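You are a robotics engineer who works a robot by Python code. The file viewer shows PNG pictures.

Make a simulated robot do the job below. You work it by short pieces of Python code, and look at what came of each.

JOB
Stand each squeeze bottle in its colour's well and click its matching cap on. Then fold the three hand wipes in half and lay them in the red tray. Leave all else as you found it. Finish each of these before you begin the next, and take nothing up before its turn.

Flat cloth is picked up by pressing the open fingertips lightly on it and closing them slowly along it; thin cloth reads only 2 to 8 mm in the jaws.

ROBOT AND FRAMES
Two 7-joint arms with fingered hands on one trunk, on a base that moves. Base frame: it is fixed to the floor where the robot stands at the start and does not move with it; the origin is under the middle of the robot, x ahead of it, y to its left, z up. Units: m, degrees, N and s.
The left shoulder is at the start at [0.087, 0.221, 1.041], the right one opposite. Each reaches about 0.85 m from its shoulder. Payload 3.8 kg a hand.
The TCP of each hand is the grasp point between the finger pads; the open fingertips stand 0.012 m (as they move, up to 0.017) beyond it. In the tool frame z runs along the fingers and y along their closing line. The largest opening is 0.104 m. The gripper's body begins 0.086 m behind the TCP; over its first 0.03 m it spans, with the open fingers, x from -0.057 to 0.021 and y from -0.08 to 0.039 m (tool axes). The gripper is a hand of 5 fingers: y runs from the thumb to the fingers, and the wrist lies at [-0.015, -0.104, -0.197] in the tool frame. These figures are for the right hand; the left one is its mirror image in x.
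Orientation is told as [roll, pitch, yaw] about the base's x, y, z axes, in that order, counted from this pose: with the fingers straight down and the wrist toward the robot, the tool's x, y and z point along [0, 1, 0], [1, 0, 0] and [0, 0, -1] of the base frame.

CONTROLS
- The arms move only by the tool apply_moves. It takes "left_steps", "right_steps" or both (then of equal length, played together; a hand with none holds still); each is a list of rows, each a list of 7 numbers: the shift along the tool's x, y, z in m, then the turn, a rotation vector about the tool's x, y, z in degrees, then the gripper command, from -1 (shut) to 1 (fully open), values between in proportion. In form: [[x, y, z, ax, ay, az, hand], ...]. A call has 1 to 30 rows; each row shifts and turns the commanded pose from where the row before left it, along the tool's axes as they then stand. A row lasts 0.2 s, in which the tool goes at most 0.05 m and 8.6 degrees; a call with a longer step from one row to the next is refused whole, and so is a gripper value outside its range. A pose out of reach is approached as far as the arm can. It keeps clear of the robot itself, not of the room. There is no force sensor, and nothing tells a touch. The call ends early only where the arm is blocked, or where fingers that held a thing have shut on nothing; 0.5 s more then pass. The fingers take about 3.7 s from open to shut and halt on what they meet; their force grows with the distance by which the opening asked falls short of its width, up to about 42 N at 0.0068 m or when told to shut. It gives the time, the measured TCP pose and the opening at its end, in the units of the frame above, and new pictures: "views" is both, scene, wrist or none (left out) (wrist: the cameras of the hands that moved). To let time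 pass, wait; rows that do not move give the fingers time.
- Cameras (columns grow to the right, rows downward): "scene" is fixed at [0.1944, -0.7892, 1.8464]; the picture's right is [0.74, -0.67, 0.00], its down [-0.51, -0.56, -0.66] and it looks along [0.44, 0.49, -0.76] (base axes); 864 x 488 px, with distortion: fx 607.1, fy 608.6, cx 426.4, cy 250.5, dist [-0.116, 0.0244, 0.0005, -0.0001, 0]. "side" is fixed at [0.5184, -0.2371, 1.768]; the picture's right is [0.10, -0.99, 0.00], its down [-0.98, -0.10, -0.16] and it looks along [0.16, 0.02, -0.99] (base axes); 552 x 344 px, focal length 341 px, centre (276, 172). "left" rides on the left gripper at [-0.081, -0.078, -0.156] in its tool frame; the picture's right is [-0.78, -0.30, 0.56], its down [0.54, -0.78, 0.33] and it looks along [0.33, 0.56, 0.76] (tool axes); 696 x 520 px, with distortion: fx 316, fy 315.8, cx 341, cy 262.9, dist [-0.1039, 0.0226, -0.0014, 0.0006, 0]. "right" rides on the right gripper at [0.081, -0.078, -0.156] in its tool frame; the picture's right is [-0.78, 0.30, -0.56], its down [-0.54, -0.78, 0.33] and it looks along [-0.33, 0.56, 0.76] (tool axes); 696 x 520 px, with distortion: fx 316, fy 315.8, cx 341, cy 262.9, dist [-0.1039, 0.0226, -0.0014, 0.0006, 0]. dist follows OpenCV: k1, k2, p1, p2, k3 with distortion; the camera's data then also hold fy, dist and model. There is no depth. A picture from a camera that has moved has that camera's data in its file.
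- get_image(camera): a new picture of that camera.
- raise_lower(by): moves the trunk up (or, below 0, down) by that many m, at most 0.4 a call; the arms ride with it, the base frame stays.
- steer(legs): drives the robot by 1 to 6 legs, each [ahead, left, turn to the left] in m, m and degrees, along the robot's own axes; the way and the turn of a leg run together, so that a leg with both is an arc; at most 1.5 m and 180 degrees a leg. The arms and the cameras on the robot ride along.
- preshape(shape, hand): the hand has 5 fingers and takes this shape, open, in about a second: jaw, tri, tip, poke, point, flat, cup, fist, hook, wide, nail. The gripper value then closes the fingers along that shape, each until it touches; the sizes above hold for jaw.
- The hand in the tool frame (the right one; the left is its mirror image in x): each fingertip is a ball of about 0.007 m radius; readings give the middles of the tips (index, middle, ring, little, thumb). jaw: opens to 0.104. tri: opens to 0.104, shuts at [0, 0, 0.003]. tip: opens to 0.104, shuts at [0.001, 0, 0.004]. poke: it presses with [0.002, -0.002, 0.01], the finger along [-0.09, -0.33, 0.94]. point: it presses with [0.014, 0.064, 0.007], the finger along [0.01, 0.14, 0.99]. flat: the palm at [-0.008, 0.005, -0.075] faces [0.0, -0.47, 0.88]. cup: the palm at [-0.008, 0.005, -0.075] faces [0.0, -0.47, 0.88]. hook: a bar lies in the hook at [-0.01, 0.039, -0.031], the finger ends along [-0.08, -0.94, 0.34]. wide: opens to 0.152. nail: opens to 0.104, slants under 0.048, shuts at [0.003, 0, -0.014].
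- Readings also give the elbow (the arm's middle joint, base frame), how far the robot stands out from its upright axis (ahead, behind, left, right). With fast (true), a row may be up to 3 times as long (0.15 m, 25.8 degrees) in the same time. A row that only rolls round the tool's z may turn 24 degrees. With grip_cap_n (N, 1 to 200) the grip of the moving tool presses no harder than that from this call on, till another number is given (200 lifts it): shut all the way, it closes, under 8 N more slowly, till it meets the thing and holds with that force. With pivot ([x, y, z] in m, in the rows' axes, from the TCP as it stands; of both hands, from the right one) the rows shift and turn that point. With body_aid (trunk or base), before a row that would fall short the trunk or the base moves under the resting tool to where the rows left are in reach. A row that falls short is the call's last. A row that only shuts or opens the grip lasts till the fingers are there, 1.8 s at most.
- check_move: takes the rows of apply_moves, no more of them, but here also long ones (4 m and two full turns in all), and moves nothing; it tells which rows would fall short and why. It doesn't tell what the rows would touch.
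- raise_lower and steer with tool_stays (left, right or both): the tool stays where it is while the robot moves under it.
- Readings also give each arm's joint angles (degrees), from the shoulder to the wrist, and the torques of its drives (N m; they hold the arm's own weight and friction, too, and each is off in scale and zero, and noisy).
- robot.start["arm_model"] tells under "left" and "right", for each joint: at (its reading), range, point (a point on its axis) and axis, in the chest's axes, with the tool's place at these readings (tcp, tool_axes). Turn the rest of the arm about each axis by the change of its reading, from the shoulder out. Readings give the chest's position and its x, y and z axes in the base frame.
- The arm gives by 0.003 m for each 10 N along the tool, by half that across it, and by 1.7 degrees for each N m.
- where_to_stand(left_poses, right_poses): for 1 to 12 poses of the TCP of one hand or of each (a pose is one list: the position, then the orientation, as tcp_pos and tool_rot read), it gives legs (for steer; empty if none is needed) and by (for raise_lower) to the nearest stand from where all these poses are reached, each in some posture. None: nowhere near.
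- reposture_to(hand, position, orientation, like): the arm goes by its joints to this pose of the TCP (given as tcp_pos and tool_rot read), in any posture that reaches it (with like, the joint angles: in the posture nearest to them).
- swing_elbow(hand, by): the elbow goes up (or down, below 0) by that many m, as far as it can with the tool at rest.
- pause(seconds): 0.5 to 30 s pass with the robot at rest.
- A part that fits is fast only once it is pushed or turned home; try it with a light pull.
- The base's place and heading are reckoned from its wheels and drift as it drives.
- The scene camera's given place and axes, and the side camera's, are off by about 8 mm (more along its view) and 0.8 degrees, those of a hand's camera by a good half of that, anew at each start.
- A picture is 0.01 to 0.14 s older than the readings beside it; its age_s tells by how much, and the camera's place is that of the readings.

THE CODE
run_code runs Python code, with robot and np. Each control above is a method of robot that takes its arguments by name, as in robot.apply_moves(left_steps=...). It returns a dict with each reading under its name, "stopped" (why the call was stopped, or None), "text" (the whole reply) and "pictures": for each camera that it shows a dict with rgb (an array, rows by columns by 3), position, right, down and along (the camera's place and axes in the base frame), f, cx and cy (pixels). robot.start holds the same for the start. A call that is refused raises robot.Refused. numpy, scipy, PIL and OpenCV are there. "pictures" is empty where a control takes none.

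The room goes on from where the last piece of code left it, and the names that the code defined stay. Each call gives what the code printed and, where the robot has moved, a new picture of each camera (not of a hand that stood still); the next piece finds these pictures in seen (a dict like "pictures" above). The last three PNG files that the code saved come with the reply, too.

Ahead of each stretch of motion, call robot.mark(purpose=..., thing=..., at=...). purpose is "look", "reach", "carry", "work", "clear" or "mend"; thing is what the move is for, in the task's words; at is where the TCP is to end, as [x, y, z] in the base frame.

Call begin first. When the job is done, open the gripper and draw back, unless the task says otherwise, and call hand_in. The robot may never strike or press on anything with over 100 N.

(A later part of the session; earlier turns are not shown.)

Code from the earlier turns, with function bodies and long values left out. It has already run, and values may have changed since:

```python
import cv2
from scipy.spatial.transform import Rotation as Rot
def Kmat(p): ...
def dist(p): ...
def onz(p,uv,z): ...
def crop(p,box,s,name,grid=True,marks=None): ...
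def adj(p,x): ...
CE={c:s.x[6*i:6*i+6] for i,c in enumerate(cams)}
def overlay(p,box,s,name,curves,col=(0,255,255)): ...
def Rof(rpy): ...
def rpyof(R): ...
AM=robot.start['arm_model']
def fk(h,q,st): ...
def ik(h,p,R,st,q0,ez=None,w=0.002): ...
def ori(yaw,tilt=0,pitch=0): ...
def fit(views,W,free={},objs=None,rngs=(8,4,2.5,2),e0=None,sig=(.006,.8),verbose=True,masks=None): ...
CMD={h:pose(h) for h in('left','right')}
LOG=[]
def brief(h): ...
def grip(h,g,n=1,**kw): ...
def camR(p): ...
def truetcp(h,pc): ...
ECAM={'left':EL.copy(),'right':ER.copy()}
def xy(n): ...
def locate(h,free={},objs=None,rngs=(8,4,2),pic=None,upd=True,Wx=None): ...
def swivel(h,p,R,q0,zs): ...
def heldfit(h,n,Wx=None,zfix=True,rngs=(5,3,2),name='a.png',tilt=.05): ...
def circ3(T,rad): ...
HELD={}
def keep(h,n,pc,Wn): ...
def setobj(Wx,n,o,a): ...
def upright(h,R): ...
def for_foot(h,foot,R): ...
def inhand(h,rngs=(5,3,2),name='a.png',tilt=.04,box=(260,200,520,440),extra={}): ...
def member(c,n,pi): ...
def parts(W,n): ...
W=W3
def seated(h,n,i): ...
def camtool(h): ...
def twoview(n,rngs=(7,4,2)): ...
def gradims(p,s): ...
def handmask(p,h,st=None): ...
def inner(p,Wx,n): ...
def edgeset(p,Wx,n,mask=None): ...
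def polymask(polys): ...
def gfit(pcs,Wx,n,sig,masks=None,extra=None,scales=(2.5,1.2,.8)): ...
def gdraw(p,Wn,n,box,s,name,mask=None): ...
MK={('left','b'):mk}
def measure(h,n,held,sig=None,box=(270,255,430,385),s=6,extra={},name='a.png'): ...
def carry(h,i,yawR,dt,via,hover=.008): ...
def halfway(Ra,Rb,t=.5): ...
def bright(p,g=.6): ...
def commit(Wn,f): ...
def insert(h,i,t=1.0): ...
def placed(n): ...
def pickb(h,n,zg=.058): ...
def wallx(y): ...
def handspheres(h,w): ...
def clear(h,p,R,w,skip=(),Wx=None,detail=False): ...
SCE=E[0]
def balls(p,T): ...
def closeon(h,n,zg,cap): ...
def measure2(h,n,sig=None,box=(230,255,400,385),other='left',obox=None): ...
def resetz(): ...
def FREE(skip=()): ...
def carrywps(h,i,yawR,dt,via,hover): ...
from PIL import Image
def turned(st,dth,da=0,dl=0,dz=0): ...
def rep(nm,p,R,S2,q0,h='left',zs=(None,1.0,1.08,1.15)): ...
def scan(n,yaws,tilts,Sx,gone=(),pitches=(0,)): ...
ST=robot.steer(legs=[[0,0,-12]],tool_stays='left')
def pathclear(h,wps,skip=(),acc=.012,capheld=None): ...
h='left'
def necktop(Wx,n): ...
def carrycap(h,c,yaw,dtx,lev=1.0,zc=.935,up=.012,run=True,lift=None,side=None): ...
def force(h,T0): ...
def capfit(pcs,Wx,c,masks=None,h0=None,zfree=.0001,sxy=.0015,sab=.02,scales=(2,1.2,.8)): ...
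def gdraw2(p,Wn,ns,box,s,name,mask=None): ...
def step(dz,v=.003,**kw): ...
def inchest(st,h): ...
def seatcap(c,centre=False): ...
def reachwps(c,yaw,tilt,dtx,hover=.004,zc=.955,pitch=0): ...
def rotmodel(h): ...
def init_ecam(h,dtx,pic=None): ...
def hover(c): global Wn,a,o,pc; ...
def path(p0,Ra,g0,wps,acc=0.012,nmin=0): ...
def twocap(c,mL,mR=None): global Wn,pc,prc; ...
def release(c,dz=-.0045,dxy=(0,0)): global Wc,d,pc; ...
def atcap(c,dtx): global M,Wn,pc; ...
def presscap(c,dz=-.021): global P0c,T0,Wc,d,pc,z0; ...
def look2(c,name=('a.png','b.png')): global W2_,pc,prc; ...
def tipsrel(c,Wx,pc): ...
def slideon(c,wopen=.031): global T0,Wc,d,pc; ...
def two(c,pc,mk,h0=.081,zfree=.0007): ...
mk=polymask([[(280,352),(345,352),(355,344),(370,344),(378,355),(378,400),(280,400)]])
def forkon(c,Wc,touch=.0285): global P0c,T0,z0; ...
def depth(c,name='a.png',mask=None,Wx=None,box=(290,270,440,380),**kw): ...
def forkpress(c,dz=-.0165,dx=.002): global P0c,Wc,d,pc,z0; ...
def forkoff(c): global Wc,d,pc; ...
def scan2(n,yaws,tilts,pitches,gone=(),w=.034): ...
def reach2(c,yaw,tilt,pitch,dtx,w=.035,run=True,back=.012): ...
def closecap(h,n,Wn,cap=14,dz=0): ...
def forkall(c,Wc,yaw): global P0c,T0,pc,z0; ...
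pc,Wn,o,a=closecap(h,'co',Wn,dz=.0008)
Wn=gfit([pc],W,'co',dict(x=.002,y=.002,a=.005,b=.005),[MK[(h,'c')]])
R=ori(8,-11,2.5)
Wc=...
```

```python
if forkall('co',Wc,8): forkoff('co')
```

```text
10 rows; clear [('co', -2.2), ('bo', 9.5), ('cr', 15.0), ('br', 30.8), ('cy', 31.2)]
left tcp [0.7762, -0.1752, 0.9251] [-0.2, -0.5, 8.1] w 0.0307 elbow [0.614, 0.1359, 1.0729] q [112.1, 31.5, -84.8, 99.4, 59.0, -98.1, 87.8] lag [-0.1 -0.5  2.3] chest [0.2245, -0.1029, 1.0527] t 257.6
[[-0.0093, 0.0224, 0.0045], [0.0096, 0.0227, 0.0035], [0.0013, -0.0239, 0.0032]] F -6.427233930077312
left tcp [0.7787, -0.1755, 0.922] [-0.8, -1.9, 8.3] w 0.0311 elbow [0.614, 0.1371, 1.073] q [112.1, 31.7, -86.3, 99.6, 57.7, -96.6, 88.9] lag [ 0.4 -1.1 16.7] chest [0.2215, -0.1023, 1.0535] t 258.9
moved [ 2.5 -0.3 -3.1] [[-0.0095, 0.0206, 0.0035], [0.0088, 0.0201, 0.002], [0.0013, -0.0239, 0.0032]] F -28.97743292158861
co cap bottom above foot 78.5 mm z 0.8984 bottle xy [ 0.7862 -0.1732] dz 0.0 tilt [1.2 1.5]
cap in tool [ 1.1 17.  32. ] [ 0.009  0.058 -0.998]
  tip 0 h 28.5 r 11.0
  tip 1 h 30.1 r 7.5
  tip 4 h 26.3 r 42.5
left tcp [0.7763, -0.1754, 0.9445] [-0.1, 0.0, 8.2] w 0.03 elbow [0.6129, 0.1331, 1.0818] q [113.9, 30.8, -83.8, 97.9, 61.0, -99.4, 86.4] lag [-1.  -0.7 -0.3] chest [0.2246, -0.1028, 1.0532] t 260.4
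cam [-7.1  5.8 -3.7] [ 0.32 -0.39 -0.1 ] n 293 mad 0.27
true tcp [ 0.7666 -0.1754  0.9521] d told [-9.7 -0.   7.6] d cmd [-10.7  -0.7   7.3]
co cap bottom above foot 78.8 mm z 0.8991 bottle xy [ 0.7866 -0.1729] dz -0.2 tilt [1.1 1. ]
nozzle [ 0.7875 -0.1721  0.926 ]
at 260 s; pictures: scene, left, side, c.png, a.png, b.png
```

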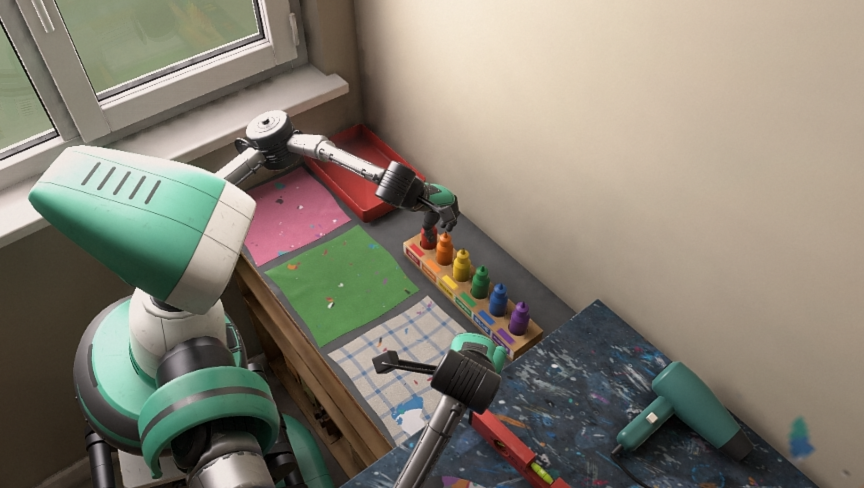

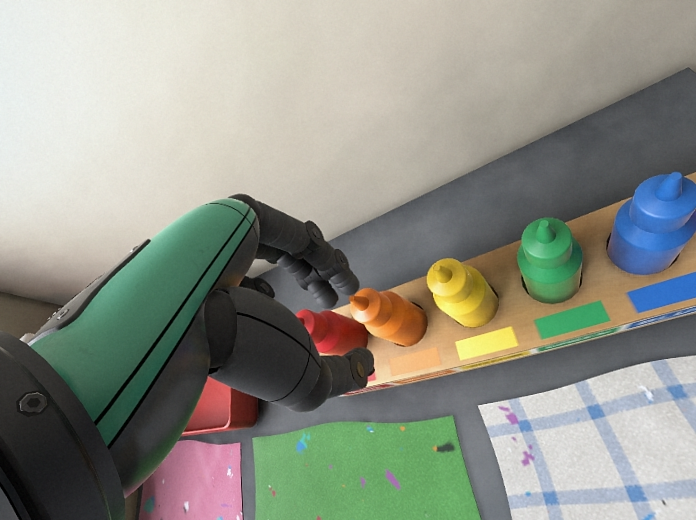

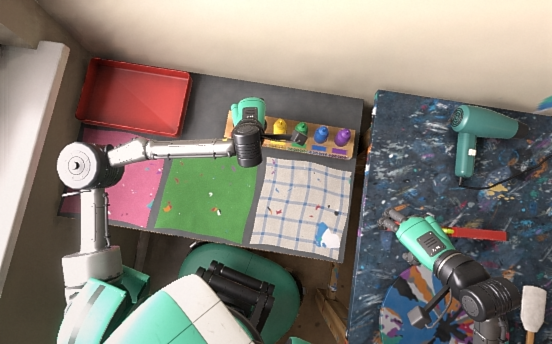

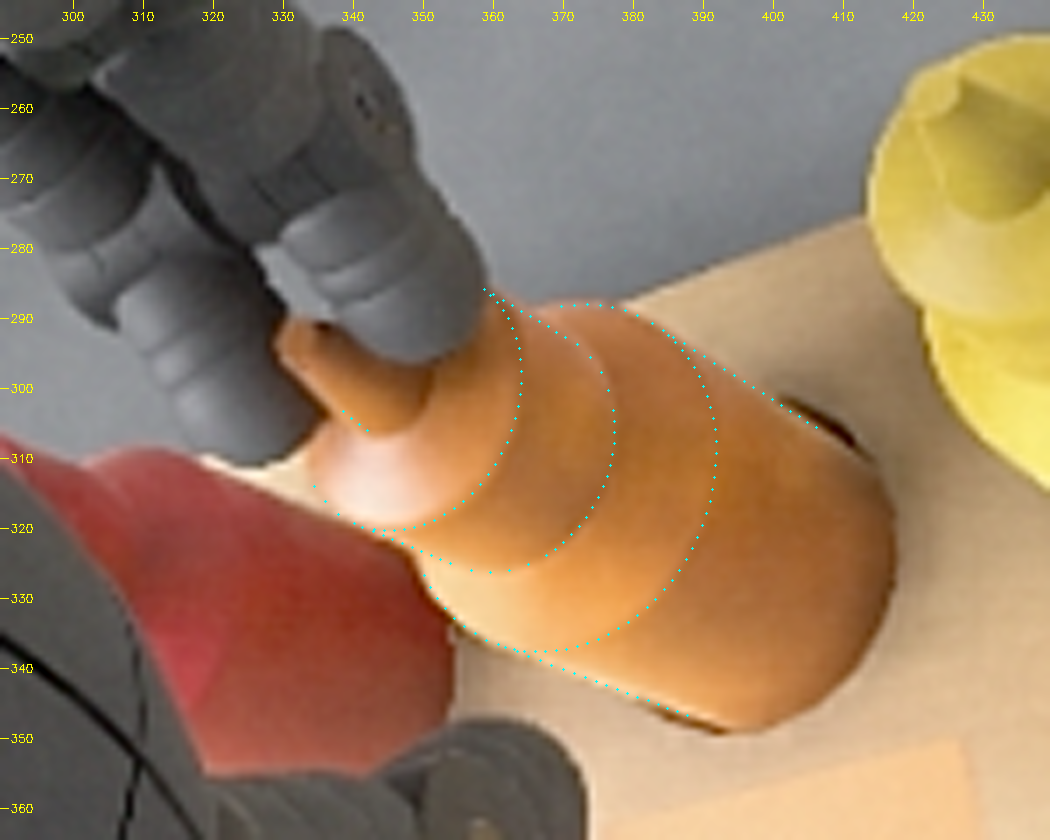

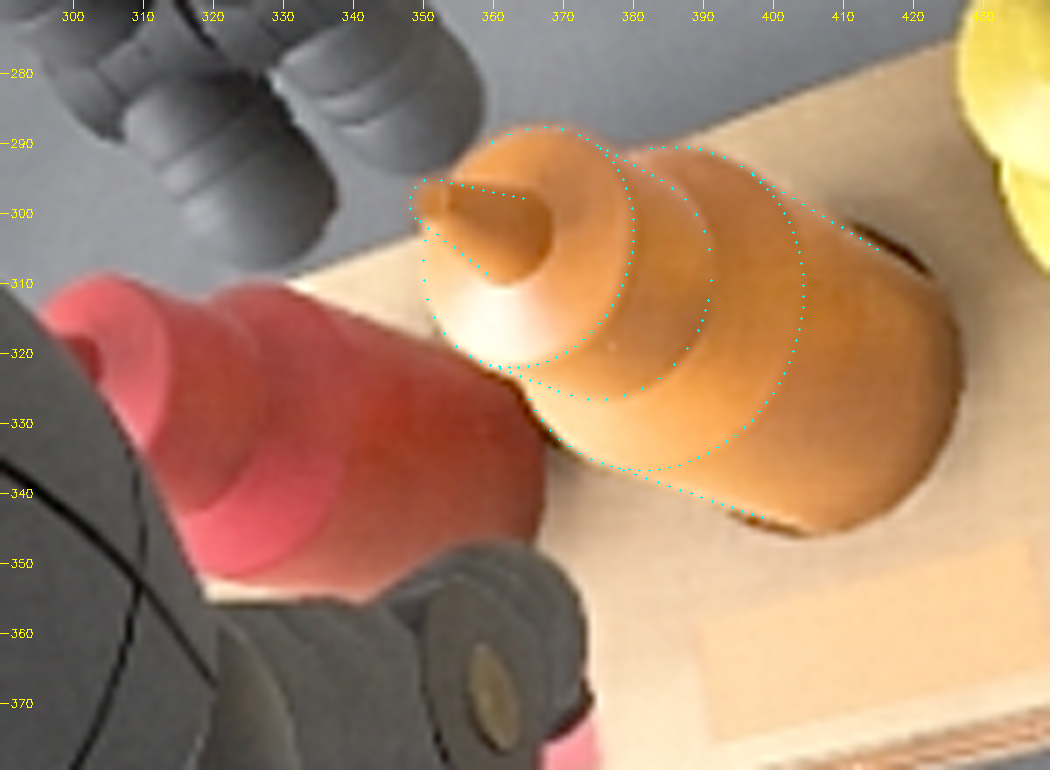

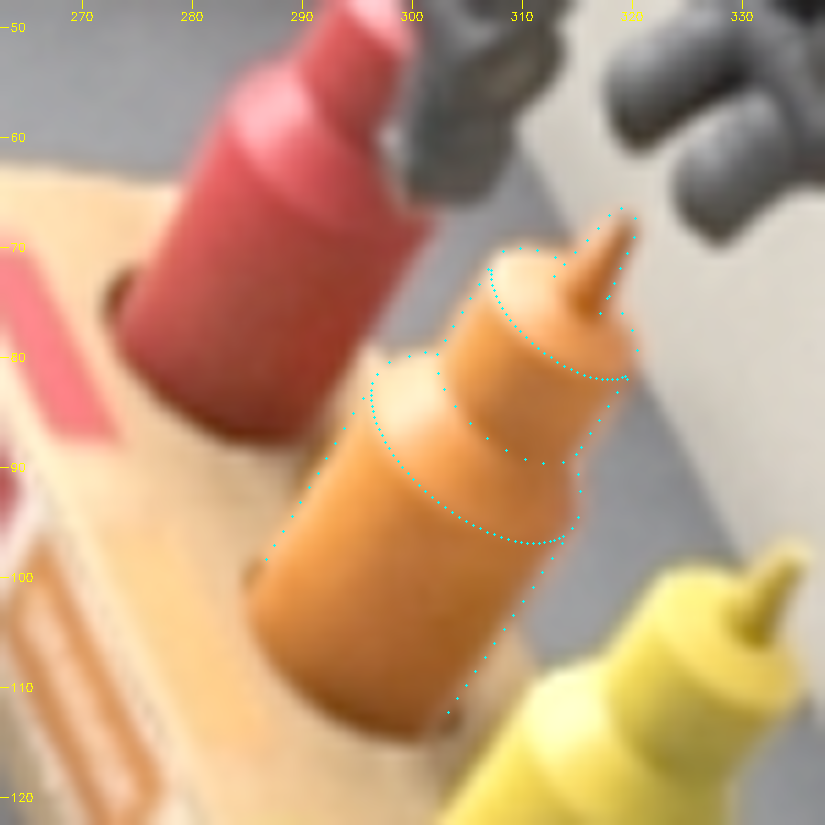

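```python
pr=robot.get_image(camera='right')['pictures']['right'];prc=fit([pr],W,e0=[ECAM['right']],rngs=(4,2),sig=(.003,.4))[0][0]
extra=[L['pc'] for L in LOG if L['h']=='left' and abs(L['st']['clock']-225.3)<.2][-1]
for c in['cr','co','cy','cg','cb','cp']:
    views=[prc]+([pc] if c in('co','cy','cg','cb') else [])+([extra] if c in('cg','cb','cp') else [])
    Wc,d=capfit(views,W,c,None,sxy=.0015,sab=.015,h0=.080,zfree=.0005,scales=(2,1.2,.8))
crop(bright(prc,.8),(240,20,410,250),4,'a.png')
sc=robot.get_image(camera='scene')['pictures']['scene'];crop(bright(sc,.8),(390,200,560,370),6,'b.png')
sd=robot.get_image(camera='side')['pictures']['side'];crop(bright(sd,.8),(40,40,380,290),3,'c.png')
print(ST['text'])
```

```text
cam [-4.6  1.1  0.2] [ 0.69 -0.08 -1.14] n 357 mad 0.25
cr cap bottom above foot 79.2 mm z 0.8996 bottle xy [ 0.7919 -0.1173] dz -0.1 tilt [0.  1.8]
co cap bottom above foot 78.9 mm z 0.8993 bottle xy [ 0.7866 -0.1729] dz -0.1 tilt [1.1 0.9]
cy cap bottom above foot 79.2 mm z 0.8996 bottle xy [ 0.7814 -0.23  ] dz -0.1 tilt [1.6 0.7]
cg cap bottom above foot 79.0 mm z 0.8992 bottle xy [ 0.7786 -0.2877] dz -0.2 tilt [ 1.7 -0.1]
cb cap bottom above foot 79.6 mm z 0.9007 bottle xy [ 0.7726 -0.3422] dz 0.6 tilt [ 1.  -0.5]
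cp cap bottom above foot 78.9 mm z 0.8998 bottle xy [ 0.7724 -0.401 ] dz 0.4 tilt [ 0.2 -0.3]
clock: 260.4
left_tcp_pos: [0.7763, -0.1754, 0.9445]
left_tool_rot: [-0.1, 0.0, 8.2]
left_width: 0.03
left_shape: tri
left_fingertips: [[-0.0088, 0.0233, 0.0038], [0.0097, 0.0229, 0.0037], [0.0246, -0.0067, -0.0558], [0.0366, -0.0089, -0.062], [0.0013, -0.0239, 0.0032]]
left_joint angles: [113.9, 30.8, -83.8, 97.9, 61.0, -99.4, 86.4]
left_joint torques: [16.33, -1.18, 7.85, 0.29, -0.64, 0.08, -0.08]
left_elbow: [0.6129, 0.1331, 1.0818]
right_tcp_pos: [0.5237, -0.4943, 1.0483]
right_tool_rot: [-0.1, 0.2, 35.8]
right_width: 0.0707
right_shape: tri
right_fingertips: [[0.0092, 0.0422, 0.0039], [-0.0079, 0.042, 0.0037], [-0.0252, -0.0072, -0.0558], [-0.0356, -0.0084, -0.0627], [-0.0005, -0.0429, 0.0029]]
right_joint angles: [-32.4, 96.5, 80.4, 111.0, 119.9, -83.0, -18.3]
right_joint torques: [7.23, 6.21, 6.81, -1.78, 0.36, 0.73, 0.0]
right_elbow: [0.1671, -0.625, 1.0792]
left joints allow a turn about the tool's z of: [160.0, -90.0]
trunk travel left (down, up): [-0.132, 0.324]
robot x, y, heading: [0.1813, -0.099, -16.6]
stands out: [0.65, 0.35, 0.42, 0.56]
chest position: [0.2246, -0.1028, 1.0532]
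chest axes: [[0.9239, -0.2753, -0.2659], [0.2834, 0.959, -0.0082], [0.2572, -0.0678, 0.964]]
at 260 s; pictures: a.png, b.png, c.png
```

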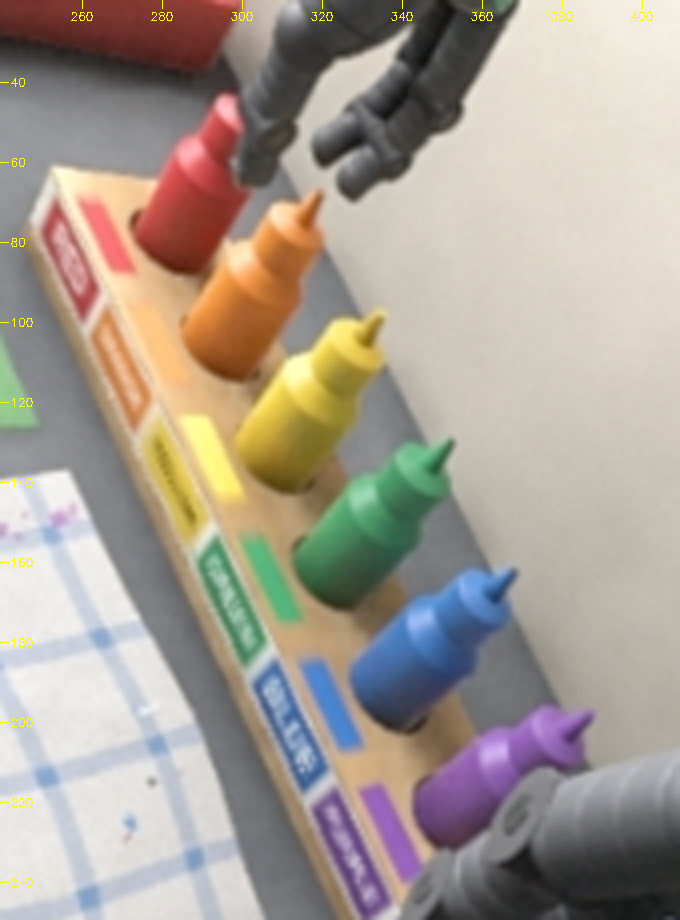

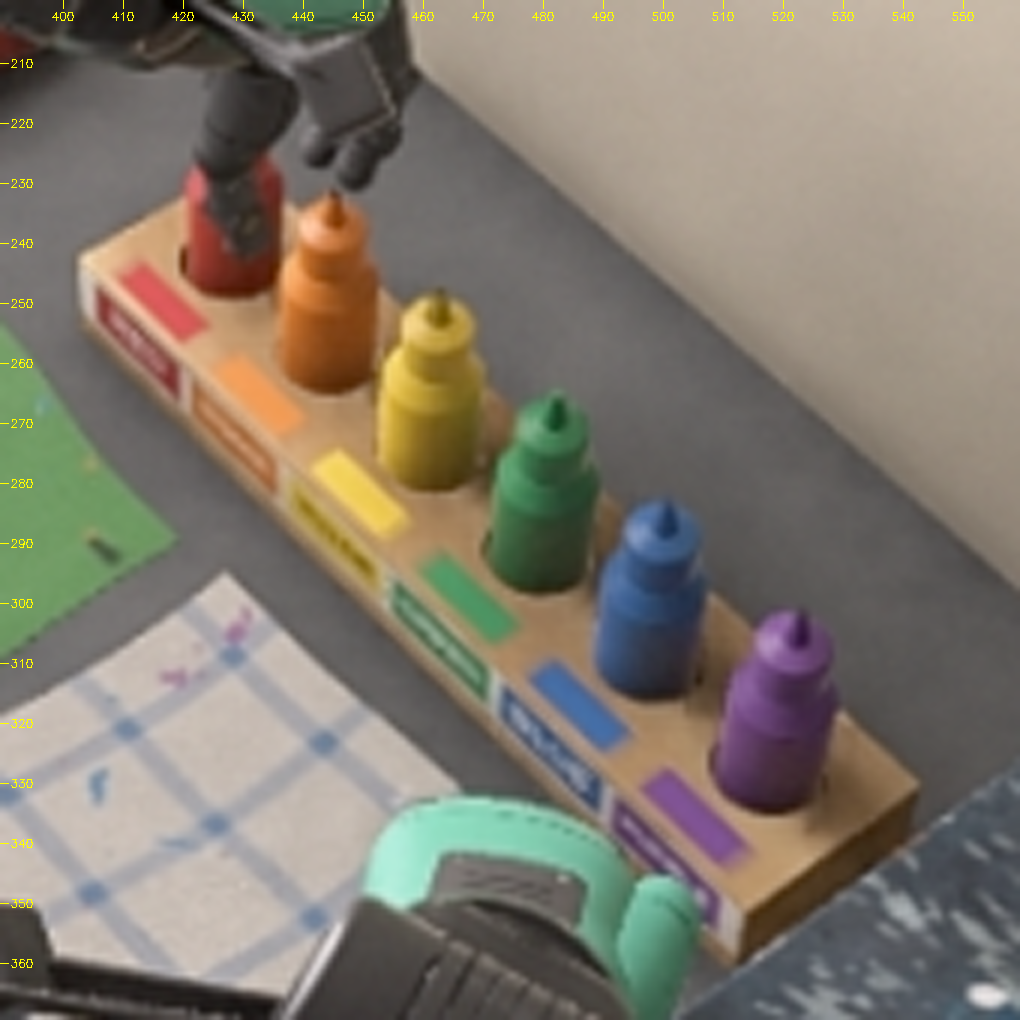

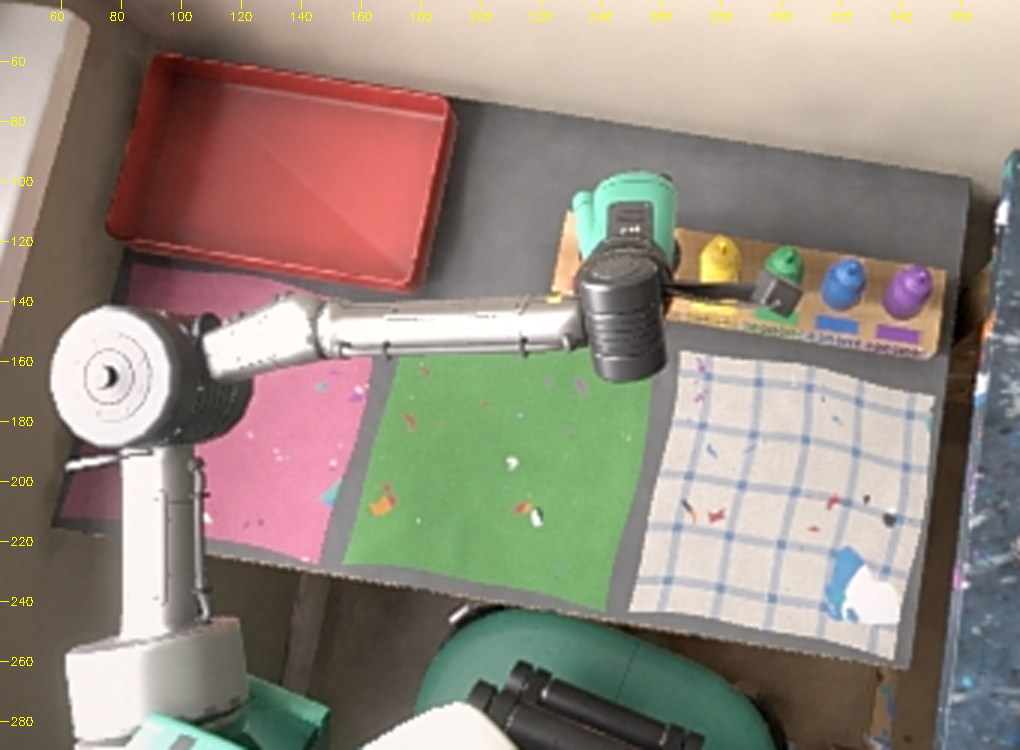

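```python
scp=adj(sc,SCE);sdp=adj(sd,CE['side'])
overlay(bright(scp,.7),(0,0,440,260),3,'a.png',[np.array([[x,.345-(x-.27)*.0635,1.006] for x in np.linspace(.1,.95,20)])]+[np.array([[x,y0-(x-.27)*.0635,1.006] for x in np.linspace(.1,.95,20)]) for y0 in(.415,.465)])
for uv in[(305,66),(200,110),(100,153),(30,183),(340,77)]: print(uv,onz(scp,np.array(uv,float),1.006).round(3))
print(robot.start['arm_model']['left'].keys());print(np.array(AM['left']['point']).round(3))
print([ (L['st']['clock'],L['st']['chest position'],L['st']['chest axes'][0]) for L in LOG[:3]])
```

```text
(305, 66) [0.869 0.447 1.006]
(200, 110) [0.575 0.46  1.006]
(100, 153) [0.328 0.473 1.006]
(30, 183) [0.169 0.485 1.006]
(340, 77) [0.905 0.342 1.006]
dict_keys(['at', 'range', 'point', 'axis', 'slides', 'tcp', 'tool_axes'])
[[ 0.044  0.144  0.001]
 [ 0.044  0.213  0.002]
 [ 0.126  0.239 -0.016]
 [ 0.326  0.286 -0.033]
 [ 0.368  0.233  0.053]
 [ 0.395  0.108  0.236]
 [ 0.438  0.109  0.202]]
[(7.4, [0.2247, -0.0934, 1.0529], [0.9614, -0.0711, -0.2659]), (9.6, [0.2245, -0.0933, 1.0533], [0.9615, -0.0711, -0.2653]), (11.3, [0.2244, -0.0934, 1.0533], [0.9616, -0.0711, -0.2652])]
at 260 s; pictures: a.png
```

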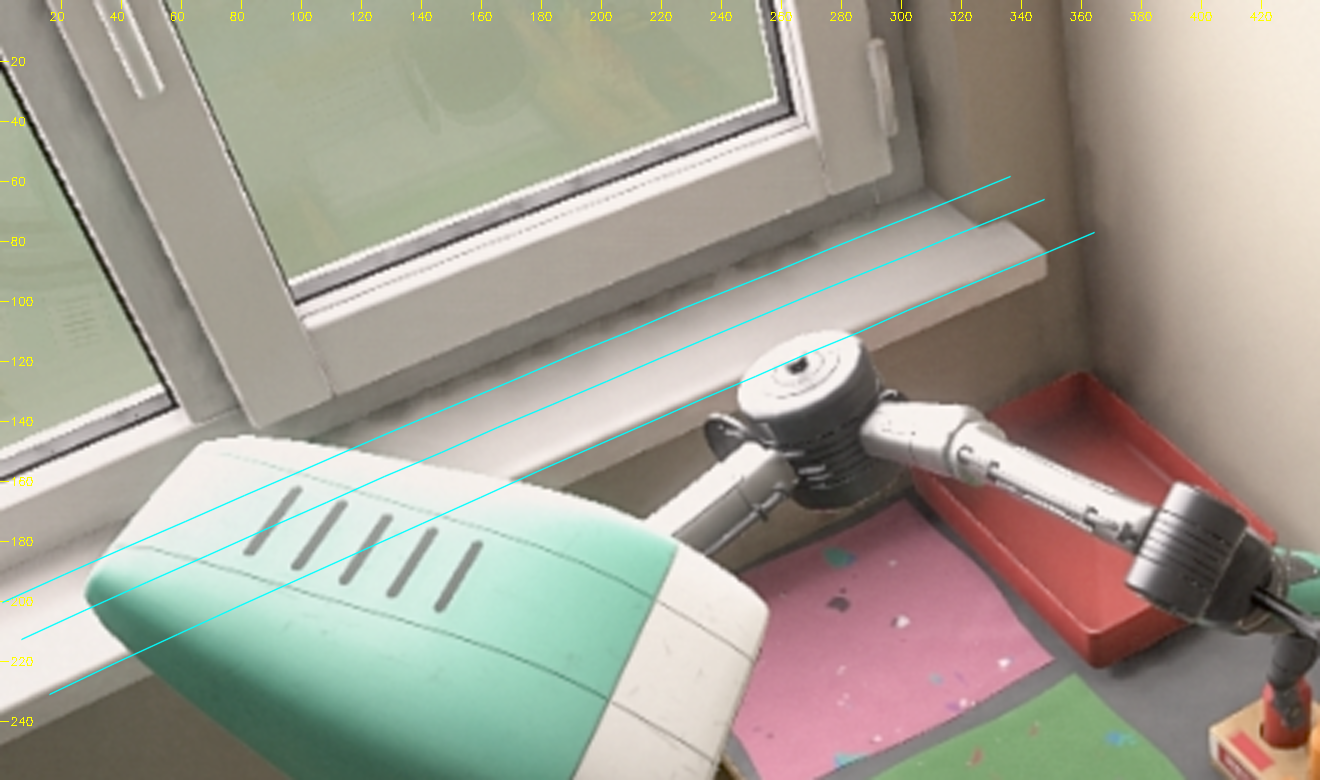

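```python
def ortho(p,z,box=(.42,-.47,.97,.39),res=.001,grid=True):
    x0,y0,x1,y1=box;xs=np.arange(x1,x0,-res);ys=np.arange(y1,y0,-res);X,Y=np.meshgrid(xs,ys,indexing='ij');P=np.stack([X,Y,np.full_like(X,z)],-1).reshape(-1,3)
    d=P-p['position'];c=np.stack([d@p['right'],d@p['down'],d@p['along']],1);zz=np.maximum(c[:,2],1e-3);a=c[:,0]/zz;b=c[:,1]/zz;r2=a*a+b*b
    k=np.array(dist(p),float).ravel();k=np.r_[k,np.zeros(5)][:5];K=Kmat(p);f=1+k[0]*r2+k[1]*r2*r2
    u=K[0,0]*(a*f+2*k[2]*a*b+k[3]*(r2+2*a*a))+K[0,2];v=K[1,1]*(b*f+k[2]*(r2+2*b*b)+2*k[3]*a*b)+K[1,2];u[(c[:,2]<.01)|(r2>4)]=-10
    im=cv2.remap(np.ascontiguousarray(p['rgb']),u.reshape(X.shape).astype(np.float32),v.reshape(X.shape).astype(np.float32),cv2.INTER_CUBIC)
    if grid:
        for x in np.arange(np.ceil(x0/.05)*.05,x1,.05):
            r=int(round((x1-x)/res));cv2.line(im,(0,r),(10,r),(255,255,0),1);cv2.putText(im,'%.2f'%x,(12,r+4),0,.38,(255,255,0),1)
            for y in np.arange(np.ceil(y0/.05)*.05,y1,.05): cv2.drawMarker(im,(int(round((y1-y)/res)),r),(255,255,0),cv2.MARKER_CROSS,5,1)
        for y in np.arange(np.ceil(y0/.05)*.05,y1,.05):
            cc=int(round((y1-y)/res));cv2.putText(im,'%.2f'%y,(cc-15,12),0,.38,(255,255,0),1)
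    return im
def save(im,n): Image.fromarray(im).save(n)
P_side0=adj(robot.start['pictures']['side'],CE['side']);P_sc0=adj(robot.start['pictures']['scene'],SCE)
save(ortho(bright(sdp,.8),W['zt'],res=.0008),'a.png');save(ortho(bright(scp,.8),W['zt'],res=.0008),'b.png');save(ortho(prc,W['zt'],res=.0008),'c.png')
```

```text
at 260 s; pictures: a.png, b.png, c.png
```

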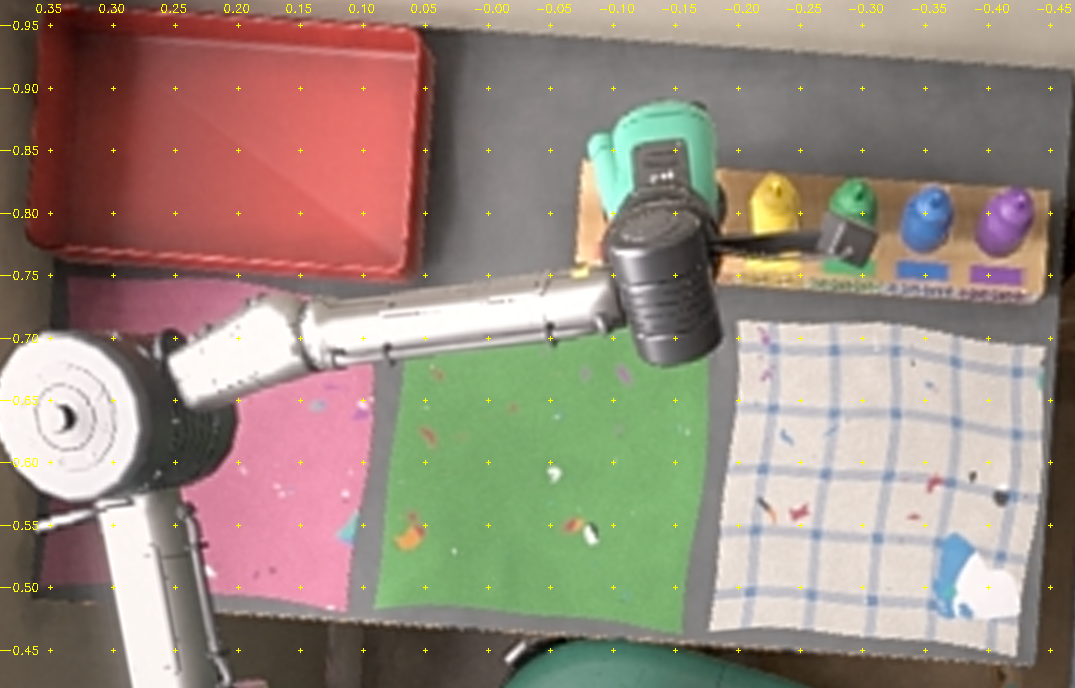

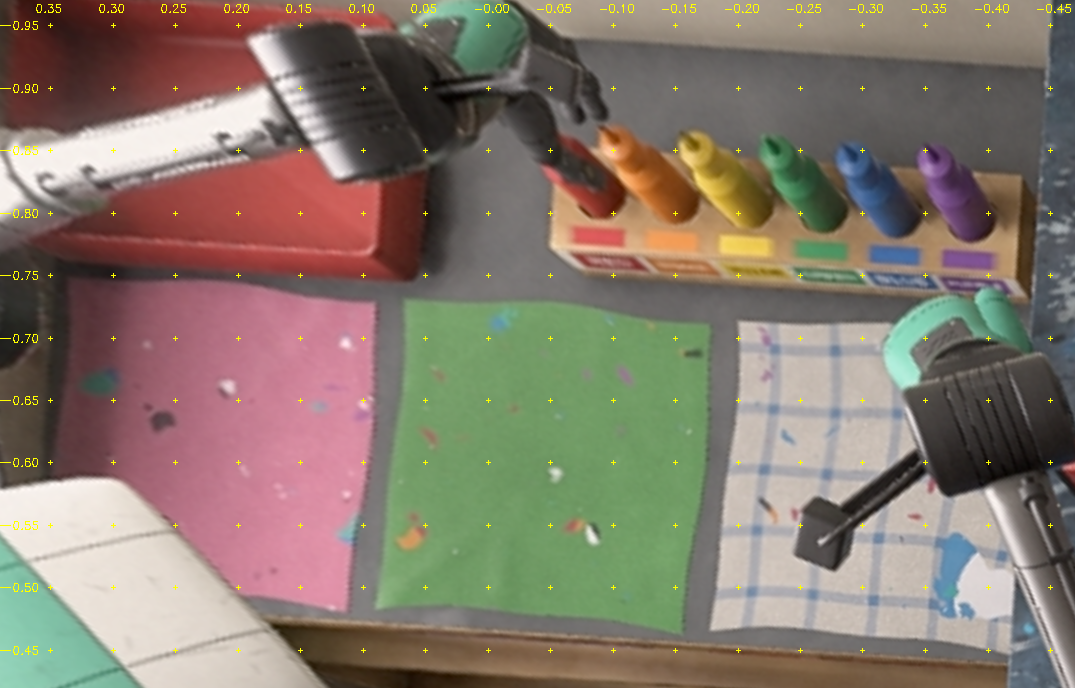

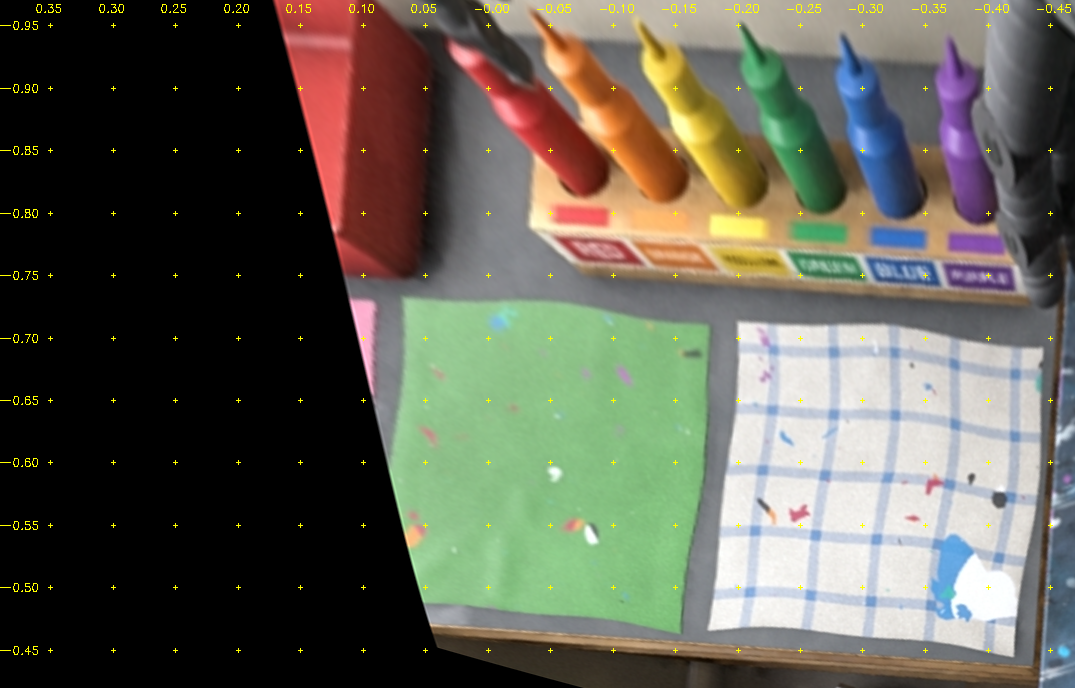

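```python
WP=dict(green=np.array([[.7316,.0668],[.7108,-.178],[.4636,-.1564],[.4844,.089]]),white=np.array([[.713,-.2004],[.6916,-.4444],[.4444,-.422],[.466,-.177]]),pink=np.array([[.7468,.3356],[.7284,.090],[.4812,.1124],[.502,.358]]))
def wframe(n):
    Q=WP[n];c=Q.mean(0);v=(Q[0]+Q[3]-Q[1]-Q[2])/2;v/=np.linalg.norm(v);return c,np.array([v[1],-v[0]]),v
ra=np.radians(-3.7);UX=np.array([np.cos(ra),np.sin(ra)]);UY=np.array([-np.sin(ra),np.cos(ra)])
TRAY=dict(c=np.array([.846,.192]),ang=np.radians(-4.5),hx=.094,hy=.152,z=.855,zf=.812)
def envd(X,r):
    D={};yy=X[:,1]+(X[:,0]-.27)*.0635
    D['sill']=(np.hypot(np.maximum(.345-yy,0),np.maximum(np.maximum(X[:,2]-1.006,.978-X[:,2]),0))-r).min()
    D['lwall']=(np.where(X[:,2]>1.006,np.minimum(.455-yy,np.hypot(np.maximum(.40-yy,0),X[:,2]-1.006)),.40-yy)-r).min()
    D['wall']=((wallx(X[:,1])-X[:,0])*.998-r).min()
    ye=-.4841-(X[:,0]-.9083)*.066;dy=np.maximum(X[:,1]-ye,0);dz=np.maximum(np.maximum(X[:,2]-.903,.868-X[:,2]),0);D['hi']=(np.hypot(dy,dz)-r).min()
    D['level']=(np.sqrt(np.maximum(abs(X[:,0]-.52)-.02,0)**2+np.maximum(X[:,1]+.495,0)**2+np.maximum(X[:,2]-.957,0)**2)-r).min()
    c,s=np.cos(W['ra']),np.sin(W['ra']);dx=X[:,0]-W['rx'];dy=X[:,1]-W['ry'];u=c*dx+s*dy;v=-s*dx+c*dy
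    D['rack']=(np.sqrt(np.maximum(np.maximum(u-W['rb'],W['rf']-u),0)**2+np.maximum(abs(v)-W['rl'],0)**2+np.maximum(X[:,2]-W['zr'],0)**2)-r).min()
    D['bottles']=(np.sqrt(np.maximum(abs(u)-.018,0)**2+np.maximum(abs(v)-.161,0)**2+np.maximum(X[:,2]-.934,0)**2)-r).min()
    T=TRAY;c,s=np.cos(T['ang']),np.sin(T['ang']);dx=X[:,0]-T['c'][0];dy=X[:,1]-T['c'][1];u=abs(c*dx+s*dy)-T['hx'];v=abs(-s*dx+c*dy)-T['hy']
    dd=np.where((u<0)&(v<0),np.maximum(-np.maximum(u,v)-.004,0),np.hypot(np.maximum(u,0),np.maximum(v,0)));D['tray']=(np.hypot(dd,np.maximum(X[:,2]-T['z'],0))-r).min()
    return D
def hand3(h,p,R,w):
    A=handspheres(h,w);A[-1,3]=.028;A=np.vstack([A,[.015 if h=='left' else -.015,-.104,-.197,.06]]);return A[:,:3]@R.T+p,A[:,3]
def pair(Xa,ra_,Xb,rb_): return (np.linalg.norm(Xa[:,None]-Xb[None],axis=2)-ra_[:,None]-rb_[None]).min()
def low(D,k=3): return [(n,round(float(D[n])*1000)) for n in sorted(D,key=D.get)[:k]]
zp=W['zt']+.012
def search(pL,pR,base,w,top=8,yl=range(-40,46,10),yr=range(-40,46,10),tl=(0,5,10,15),tr=(0,-5,-10,5)):
    HL={(y,t):hand3('left',pL,ori(base+y,t),w) for y in yl for t in tl};HR={(y,t):hand3('right',pR,ori(base+y,t),w) for y in yr for t in tr}
    DL={k:envd(*v) for k,v in HL.items()};DR={k:envd(*v) for k,v in HR.items()};out=[]
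    for a in HL:
        if min(DL[a].values())<.006: continue
        for b in HR:
            if min(DR[b].values())<.006: continue
            hh=pair(*HL[a],*HR[b]);m=min(min(DL[a].values()),min(DR[b].values()),hh-.01,.02)
            out.append((m*1000*1.5-.25*(abs(a[0])+abs(b[0]))-.8*(abs(a[1])+abs(b[1])),a,b,round(hh*1000),low(DL[a],2),low(DR[b],2)))
    out.sort(key=lambda t:-t[0])
    for o in out[:top]: print('  ',round(o[0]),*o[1:])
for n in WP:
    c,u,v=wframe(n);print(n,c.round(3),np.degrees(np.arctan2(u[1],u[0])).round(1))
    search(np.r_[c+v*.095,zp],np.r_[c-v*.095,zp],-5,.045)
c=TRAY['c'];print('tray');search(np.r_[c+UX*.035+UY*.092,zp+.008],np.r_[c+UX*.035-UY*.092,zp+.008],-4.5,.02)
```

```text
green [ 0.598 -0.045] -4.9
   22 (-30, 0) (0, 0) 32 [('tray', 82), ('rack', 134)] [('rack', 96), ('bottles', 121)]
   22 (0, 0) (30, 0) 31 [('tray', 75), ('rack', 144)] [('rack', 98), ('bottles', 123)]
   20 (-40, 0) (0, 0) 50 [('tray', 83), ('rack', 132)] [('rack', 96), ('bottles', 121)]
   20 (-30, 0) (10, 0) 42 [('tray', 82), ('rack', 134)] [('rack', 95), ('bottles', 120)]
   20 (-20, 0) (20, 0) 39 [('tray', 77), ('rack', 139)] [('rack', 96), ('bottles', 121)]
   20 (-10, 0) (30, 0) 42 [('tray', 75), ('rack', 141)] [('rack', 98), ('bottles', 123)]
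   20 (0, 0) (40, 0) 50 [('tray', 75), ('rack', 144)] [('rack', 102), ('bottles', 121)]
   18 (-30, 0) (0, 5) 45 [('tray', 82), ('rack', 134)] [('rack', 96), ('bottles', 121)]
white [ 0.579 -0.311] -5.0
   12 (0, 0) (40, -10) 40 [('rack', 93), ('bottles', 118)] [('hi', 20), ('level', 20)]
   10 (-30, 0) (20, -10) 35 [('rack', 96), ('bottles', 121)] [('hi', 20), ('level', 45)]
   10 (-20, 0) (30, -10) 39 [('rack', 93), ('bottles', 118)] [('hi', 21), ('level', 33)]
   9 (-10, 0) (40, -10) 48 [('rack', 92), ('bottles', 117)] [('hi', 20), ('level', 20)]
   9 (10, 0) (40, -10) 40 [('rack', 95), ('bottles', 120)] [('hi', 20), ('level', 20)]
   9 (0, 0) (30, -5) 24 [('rack', 93), ('bottles', 118)] [('hi', 14), ('level', 21)]
   7 (-40, 0) (20, -10) 53 [('rack', 100), ('bottles', 118)] [('hi', 20), ('level', 45)]
   7 (-30, 0) (30, -10) 55 [('rack', 96), ('bottles', 121)] [('hi', 21), ('level', 33)]
pink [0.615 0.224] -4.6
   -9 (20, 15) (40, 0) 27 [('sill', 12), ('lwall', 17)] [('tray', 86), ('sill', 153)]
   -12 (20, 15) (30, 5) 21 [('sill', 12), ('lwall', 17)] [('tray', 81), ('sill', 146)]
   -13 (30, 10) (40, 0) 32 [('lwall', 8), ('sill', 10)] [('tray', 86), ('sill', 153)]
   -13 (20, 15) (40, 5) 34 [('sill', 12), ('lwall', 17)] [('tray', 83), ('sill', 163)]
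   -14 (30, 10) (30, 0) 16 [('lwall', 8), ('sill', 10)] [('tray', 82), ('sill', 134)]
   -15 (30, 15) (40, 5) 23 [('lwall', 14), ('sill', 19)] [('tray', 83), ('sill', 163)]
   -15 (30, 10) (30, 5) 23 [('lwall', 8), ('sill', 10)] [('tray', 81), ('sill', 146)]
   -15 (20, 15) (40, -5) 21 [('sill', 12), ('lwall', 17)] [('tray', 88), ('sill', 143)]
tray
   -9 (40, 0) (40, 0) 39 [('tray', 13), ('sill', 15)] [('tray', 8), ('wall', 17)]
   -10 (40, 0) (40, -5) 34 [('tray', 13), ('sill', 15)] [('tray', 10), ('wall', 21)]
   -10 (30, 5) (40, 0) 40 [('tray', 11), ('sill', 15)] [('tray', 8), ('wall', 17)]
   -11 (40, 0) (40, -10) 32 [('tray', 13), ('sill', 15)] [('tray', 11), ('wall', 25)]
   -11 (30, 5) (40, -5) 35 [('tray', 11), ('sill', 15)] [('tray', 10), ('wall', 21)]
   -12 (20, 10) (40, 0) 31 [('tray', 9), ('sill', 17)] [('tray', 8), ('wall', 17)]
   -12 (30, 5) (40, -10) 33 [('tray', 11), ('sill', 15)] [('tray', 11), ('wall', 25)]
   -13 (40, 5) (40, 0) 29 [('tray', 13), ('lwall', 22)] [('tray', 8), ('wall', 17)]
at 260 s; pictures: none, as the robot has not moved
```

```python
def standat(bx,by,th,st=None):
    st=st or ST;x,y,t0=st['robot x, y, heading'];Rz=Rot.from_euler('z',th-t0,degrees=True).as_matrix();s=dict(st)
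    s['chest position']=Rz@(np.array(st['chest position'])-[x,y,0])+[bx,by,0];s['chest axes']=(Rz@np.array(st['chest axes']).T).T;s['robot x, y, heading']=[bx,by,th];return s
QS=np.array([113,30,-85,95,60,-92,85.])
def sik(h,p,R,st,sw=0,q0=None):
    """IK with the elbow swivelled sw degrees above the level, outward"""
    q,e,pts=ik(h,p,R,st,QS if q0 is None else q0);S_,Wr_,E_=pts[1],pts[5],pts[3];n=(Wr_-S_)/np.linalg.norm(Wr_-S_);c=S_+n*((E_-S_)@n);rho=np.linalg.norm(E_-c)
    ez=c[2]+rho*np.sin(np.radians(sw))*np.sqrt(1-n[2]**2);q,e,pts=ik(h,p,R,st,q,ez=ez);return q,e,pts
def armenv(pts):
    X=[pts[3]];r=[.075]
    for t in np.linspace(.15,.85,6): X+= [pts[3]*(1-t)+pts[5]*t,pts[1]*(1-t)+pts[3]*t];r+=[.038,.045]
    return envd(np.array(X),np.array(r))
def show(nm,h,p,R,st,sw=0):
    q,e,pts=sik(h,np.array(p),R,st,sw);print('  %-10s'%nm,h[0],'sw',sw,q.round(0).astype(int),'err %.1f d %.2f'%(e,np.linalg.norm(pts[5]-pts[1])),'elbow',pts[3].round(2),low(armenv(pts),1))
def foldposes(n,OL,OR,hs=.095,xs=-.07,xf=.09):
    c,u,v=wframe(n);out=[]
    for nm,dx,z in(('pinch',0,zp),('top',xs,.95),('end',xf,zp)):
        out+=[(n+' '+nm,'left',np.r_[c+v*hs+u*dx,z],ori(*OL)),(n+' '+nm,'right',np.r_[c-v*hs+u*dx,z],ori(*OR))]
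    return out
for b in[(.085,-.12,-12),(.06,-.15,-5)]:
    print(b);st=standat(*b)
    for a in foldposes('white',(-28,0),(22,-7))+foldposes('green',(-25,0),(15,0)): show(*a,st)
```

```text
(0.085, -0.12, -12)
  white pinch l sw 0 [104  37 -92 118  52 -74  71] err 0.0 d 0.37 elbow [0.49 0.17 1.03] [('sill', 83)]
  white pinch r sw 0 [102  67 -90 121  66 -56  25] err 0.0 d 0.36 elbow [ 0.21 -0.63  1.03] [('hi', 54)]
  white top  l sw 0 [114  35 -77 127  70 -90  74] err 0.0 d 0.33 elbow [0.49 0.17 1.08] [('sill', 104)]
  white top  r sw 0 [130  76 -95 132  87 -69  24] err 0.0 d 0.31 elbow [ 0.16 -0.64  1.08] [('hi', 104)]
  white end  l sw 0 [104  32 -91  99  57 -66  58] err 0.0 d 0.45 elbow [0.5  0.15 1.03] [('sill', 104)]
  white end  r sw 0 [103  53 -90 100  71 -54  16] err 0.0 d 0.45 elbow [ 0.27 -0.61  1.03] [('level', 31)]
  green pinch l sw 0 [ 98  90 -87 133  66 -55  37] err 0.0 d 0.31 elbow [0.3  0.36 1.04] [('sill', -42)]
  green pinch r sw 0 [104  22 -92 109  54 -71  67] err 0.0 d 0.41 elbow [ 0.38 -0.49  1.03] [('hi', 53)]
  green top  l sw 0 [ 81 101 -42 142  92 -69  34] err 0.0 d 0.26 elbow [0.25 0.37 1.08] [('sill', -5)]
  green top  r sw 0 [113  23 -78 120  69 -87  70] err 0.0 d 0.36 elbow [ 0.38 -0.5   1.09] [('level', 103)]
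  green end  l sw 0 [ 99  76 -87 113  70 -55  30] err 0.0 d 0.39 elbow [0.37 0.33 1.03] [('sill', -47)]
  green end  r sw 0 [104  15 -92  88  59 -63  53] err 0.0 d 0.49 elbow [ 0.4  -0.46  1.03] [('hi', 53)]
(0.06, -0.15, -5)
  white pinch l sw 0 [104  32 -92 111  55 -69  63] err 0.0 d 0.40 elbow [0.44 0.17 1.03] [('sill', 93)]
  white pinch r sw 0 [101  72 -89 123  63 -58  30] err 0.0 d 0.35 elbow [ 0.22 -0.65  1.03] [('hi', 54)]
  white top  l sw 0 [114  33 -79 121  71 -84  66] err 0.0 d 0.36 elbow [0.43 0.18 1.09] [('sill', 103)]
  white top  r sw 0 [ 137   79 -101  134   85  -71   29] err 0.0 d 0.30 elbow [ 0.18 -0.66  1.08] [('hi', 100)]
  white end  l sw 0 [104  25 -91  89  61 -61  49] err 0.0 d 0.48 elbow [0.45 0.13 1.03] [('sill', 126)]
  white end  r sw 0 [102  58 -90 102  69 -55  20] err 0.0 d 0.44 elbow [ 0.28 -0.62  1.03] [('level', 30)]
  green pinch l sw 0 [ 99  78 -86 121  70 -54  29] err 0.0 d 0.36 elbow [0.28 0.33 1.03] [('sill', -47)]
  green pinch r sw 0 [104  25 -92 107  53 -72  69] err 0.0 d 0.42 elbow [ 0.4  -0.5   1.03] [('level', 53)]
  green top  l sw 0 [ 170   85 -135  132   90  -68   28] err 0.0 d 0.31 elbow [0.23 0.35 1.07] [('sill', -6)]
  green top  r sw 0 [114  25 -79 117  68 -89  72] err 0.0 d 0.37 elbow [ 0.39 -0.5   1.09] [('level', 94)]
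  green end  l sw 0 [102  63 -89 100  75 -53  21] err 0.0 d 0.44 elbow [0.34 0.3  1.03] [('sill', -24)]
  green end  r sw 0 [104  19 -91  86  59 -64  55] err 0.0 d 0.49 elbow [ 0.41 -0.47  1.03] [('level', 48)]
at 260 s; pictures: none, as the robot has not moved
```

```python
Lu=np.linalg.norm(fk('left',QS,ST)[2][3]-fk('left',QS,ST)[2][1]);pts=fk('left',QS,ST)[2];Lf=np.linalg.norm(pts[5]-pts[3]);print(Lu,Lf)
def quick(h,p,R,st,sw):
    S_=fk(h,QS,st)[2][1];Wr_=p+R@[.015 if h=='left' else -.015,-.104,-.197];d=np.linalg.norm(Wr_-S_);n=(Wr_-S_)/d
    a=(d*d+Lu*Lu-Lf*Lf)/(2*d);rho=np.sqrt(max(Lu*Lu-a*a,0));o=np.cross([0,0,1],n);o/=np.linalg.norm(o);up=np.cross(n,o);o*=1 if h=='left' else -1
    E=S_+n*a+rho*(o*np.cos(np.radians(sw))+up*np.sin(np.radians(sw)));C=np.array(st['chest axes']);lat=(E-S_)@C[1]/Lu*(1 if h=='left' else -1)
    pts=np.zeros((7,3));pts[1]=S_;pts[3]=E;pts[5]=Wr_;return d,np.degrees(np.arcsin(lat)),min(armenv(pts).values()),E
def trayposes(OL=(25,6),OR=(33,0)):
    c=TRAY['c'];return [('tray',h_,np.r_[c+UX*dx+UY*.092*s,z],ori(*O)) for dx,z in((.035,zp+.008),(-.04,.96)) for h_,s,O in(('left',1,OL),('right',-1,OR))]
FW=foldposes('white',(-28,0),(22,-7));FG=foldposes('green',(22,0),(28,0));FP=foldposes('pink',(20,12),(30,0),hs=.09);TP=trayposes()
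def rate(poses,b,swl):
    st=standat(*b);m=[]
    for nm,h_,p,R in poses:
        d,lat,cl,E=quick(h_,p,R,st,swl if h_=='left' else 0);m+=[((.615-d)*1000,'far '+nm+h_[0]),((d-.25)*500,'near '+nm+h_[0]),((lat+21)*3,'q2 '+nm+h_[0]),(cl*1000,'env '+nm+h_[0])]
    m.sort();return round(m[0][0]),m[0][1],round(m[1][0]),m[1][1]
import itertools
def best(name,poses,bxs,bys,ths,sws=(0,25,45,55)):
    for sw in sws:
        o=sorted([(rate(poses,b,sw),b) for b in itertools.product(bxs,bys,ths)],key=lambda t:-t[0][0]);print(name,'sw',sw,o[:2])
G_=((.02,.07,.12,.18),(-.16,-.12,-.08,-.03),(-15,-5,5,15))
best('all folds',FW+FG+FP,*G_);best('white+green',FW+FG,*G_,sws=(0,25,45));best('green+pink',FG+FP,*G_,sws=(0,25,45))
best('tray+green+pink',TP+FG[4:]+FP[4:],(.15,.18),(-.16,-.12,-.08,-.04,0),(-5,0,5,10,15));best('tray+all',TP+FG[4:]+FP[4:]+foldposes('white',(0,0),(33,-8))[4:],(.15,.18),(-.16,-.12,-.08,-.04,0),(-5,0,5,10,15))
```

```text
0.29360795551446195 0.32931929643061136
all folds sw 0 [((-36, 'env pink pinchl', 0, 'q2 white endl'), (0.02, -0.16, 15)), ((-49, 'env pink endl', -48, 'env green endl'), (0.18, -0.08, -15))]
all folds sw 25 [((9, 'near white topr', 11, 'q2 pink endr'), (0.07, -0.12, 5)), ((-1, 'near white topr', 0, 'q2 white endl'), (0.07, -0.12, 15))]
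all folds sw 45 [((11, 'q2 white endl', 17, 'near white topr'), (0.07, -0.08, 5)), ((9, 'near white topr', 11, 'q2 pink endr'), (0.07, -0.12, 5))]
all folds sw 55 [((19, 'q2 white endl', 19, 'q2 pink endr'), (0.07, -0.03, -5)), ((11, 'near pink topl', 13, 'env pink pinchl'), (0.12, -0.03, -5))]
white+green sw 0 [((0, 'q2 white endl', 12, 'near white topr'), (0.02, -0.16, 15)), ((-4, 'env green pinchl', 16, 'env green topl'), (0.02, -0.16, 5))]
white+green sw 25 [((34, 'env white endr', 46, 'near green topl'), (0.02, -0.08, -5)), ((33, 'env green topl', 36, 'near green topl'), (0.02, -0.03, -15))]
white+green sw 45 [((36, 'near green topl', 39, 'env white endr'), (0.02, -0.03, -15)), ((34, 'env white endr', 45, 'q2 white endl'), (0.02, -0.08, -5))]
green+pink sw 0 [((-36, 'env pink pinchl', 1, 'far pink endr'), (0.02, -0.16, 15)), ((-49, 'env pink endl', -48, 'env green endl'), (0.18, -0.08, -15))]
green+pink sw 25 [((22, 'far pink endl', 26, 'env pink pinchl'), (0.02, -0.12, 15)), ((12, 'near green topr', 19, 'env pink endl'), (0.07, -0.12, 15))]
green+pink sw 45 [((27, 'near green topr', 30, 'far pink endl'), (0.02, -0.08, 15)), ((23, 'near green topr', 24, 'env pink pinchl'), (0.07, -0.08, 5))]
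tray+green+pink sw 0 [((-50, 'env pink endl', -25, 'far trayl'), (0.15, -0.16, 15)), ((-50, 'env pink endl', -36, 'env green endl'), (0.15, -0.12, 5))]
tray+green+pink sw 25 [((1, 'env green endr', 4, 'far trayl'), (0.18, -0.16, 15)), ((1, 'env green endr', 10, 'env pink endl'), (0.18, -0.12, 15))]
tray+green+pink sw 45 [((7, 'far trayr', 10, 'far trayl'), (0.15, -0.08, 10)), ((4, 'env green endr', 11, 'far trayr'), (0.18, -0.08, 5))]
tray+green+pink sw 55 [((20, 'env green endr', 20, 'env pink endl'), (0.18, -0.04, 10)), ((19, 'env pink endl', 20, 'env green endr'), (0.18, -0.04, 5))]
tray+all sw 0 [((-50, 'env pink endl', -25, 'far trayl'), (0.15, -0.16, 15)), ((-50, 'env pink endl', -36, 'env green endl'), (0.15, -0.12, 5))]
tray+all sw 25 [((1, 'env green endr', 4, 'far trayl'), (0.18, -0.16, 15)), ((1, 'env green endr', 7, 'q2 white endl'), (0.18, -0.12, 15))]
tray+all sw 45 [((4, 'env green endr', 5, 'q2 white endl'), (0.18, -0.08, 5)), ((1, 'env green endr', 4, 'far trayl'), (0.18, -0.16, 15))]
tray+all sw 55 [((1, 'env green endr', 1, 'q2 white endl'), (0.18, -0.16, 15)), ((-2, 'q2 white endl', 0, 'env green endr'), (0.18, -0.12, 10))]
at 260 s; pictures: none, as the robot has not moved
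```

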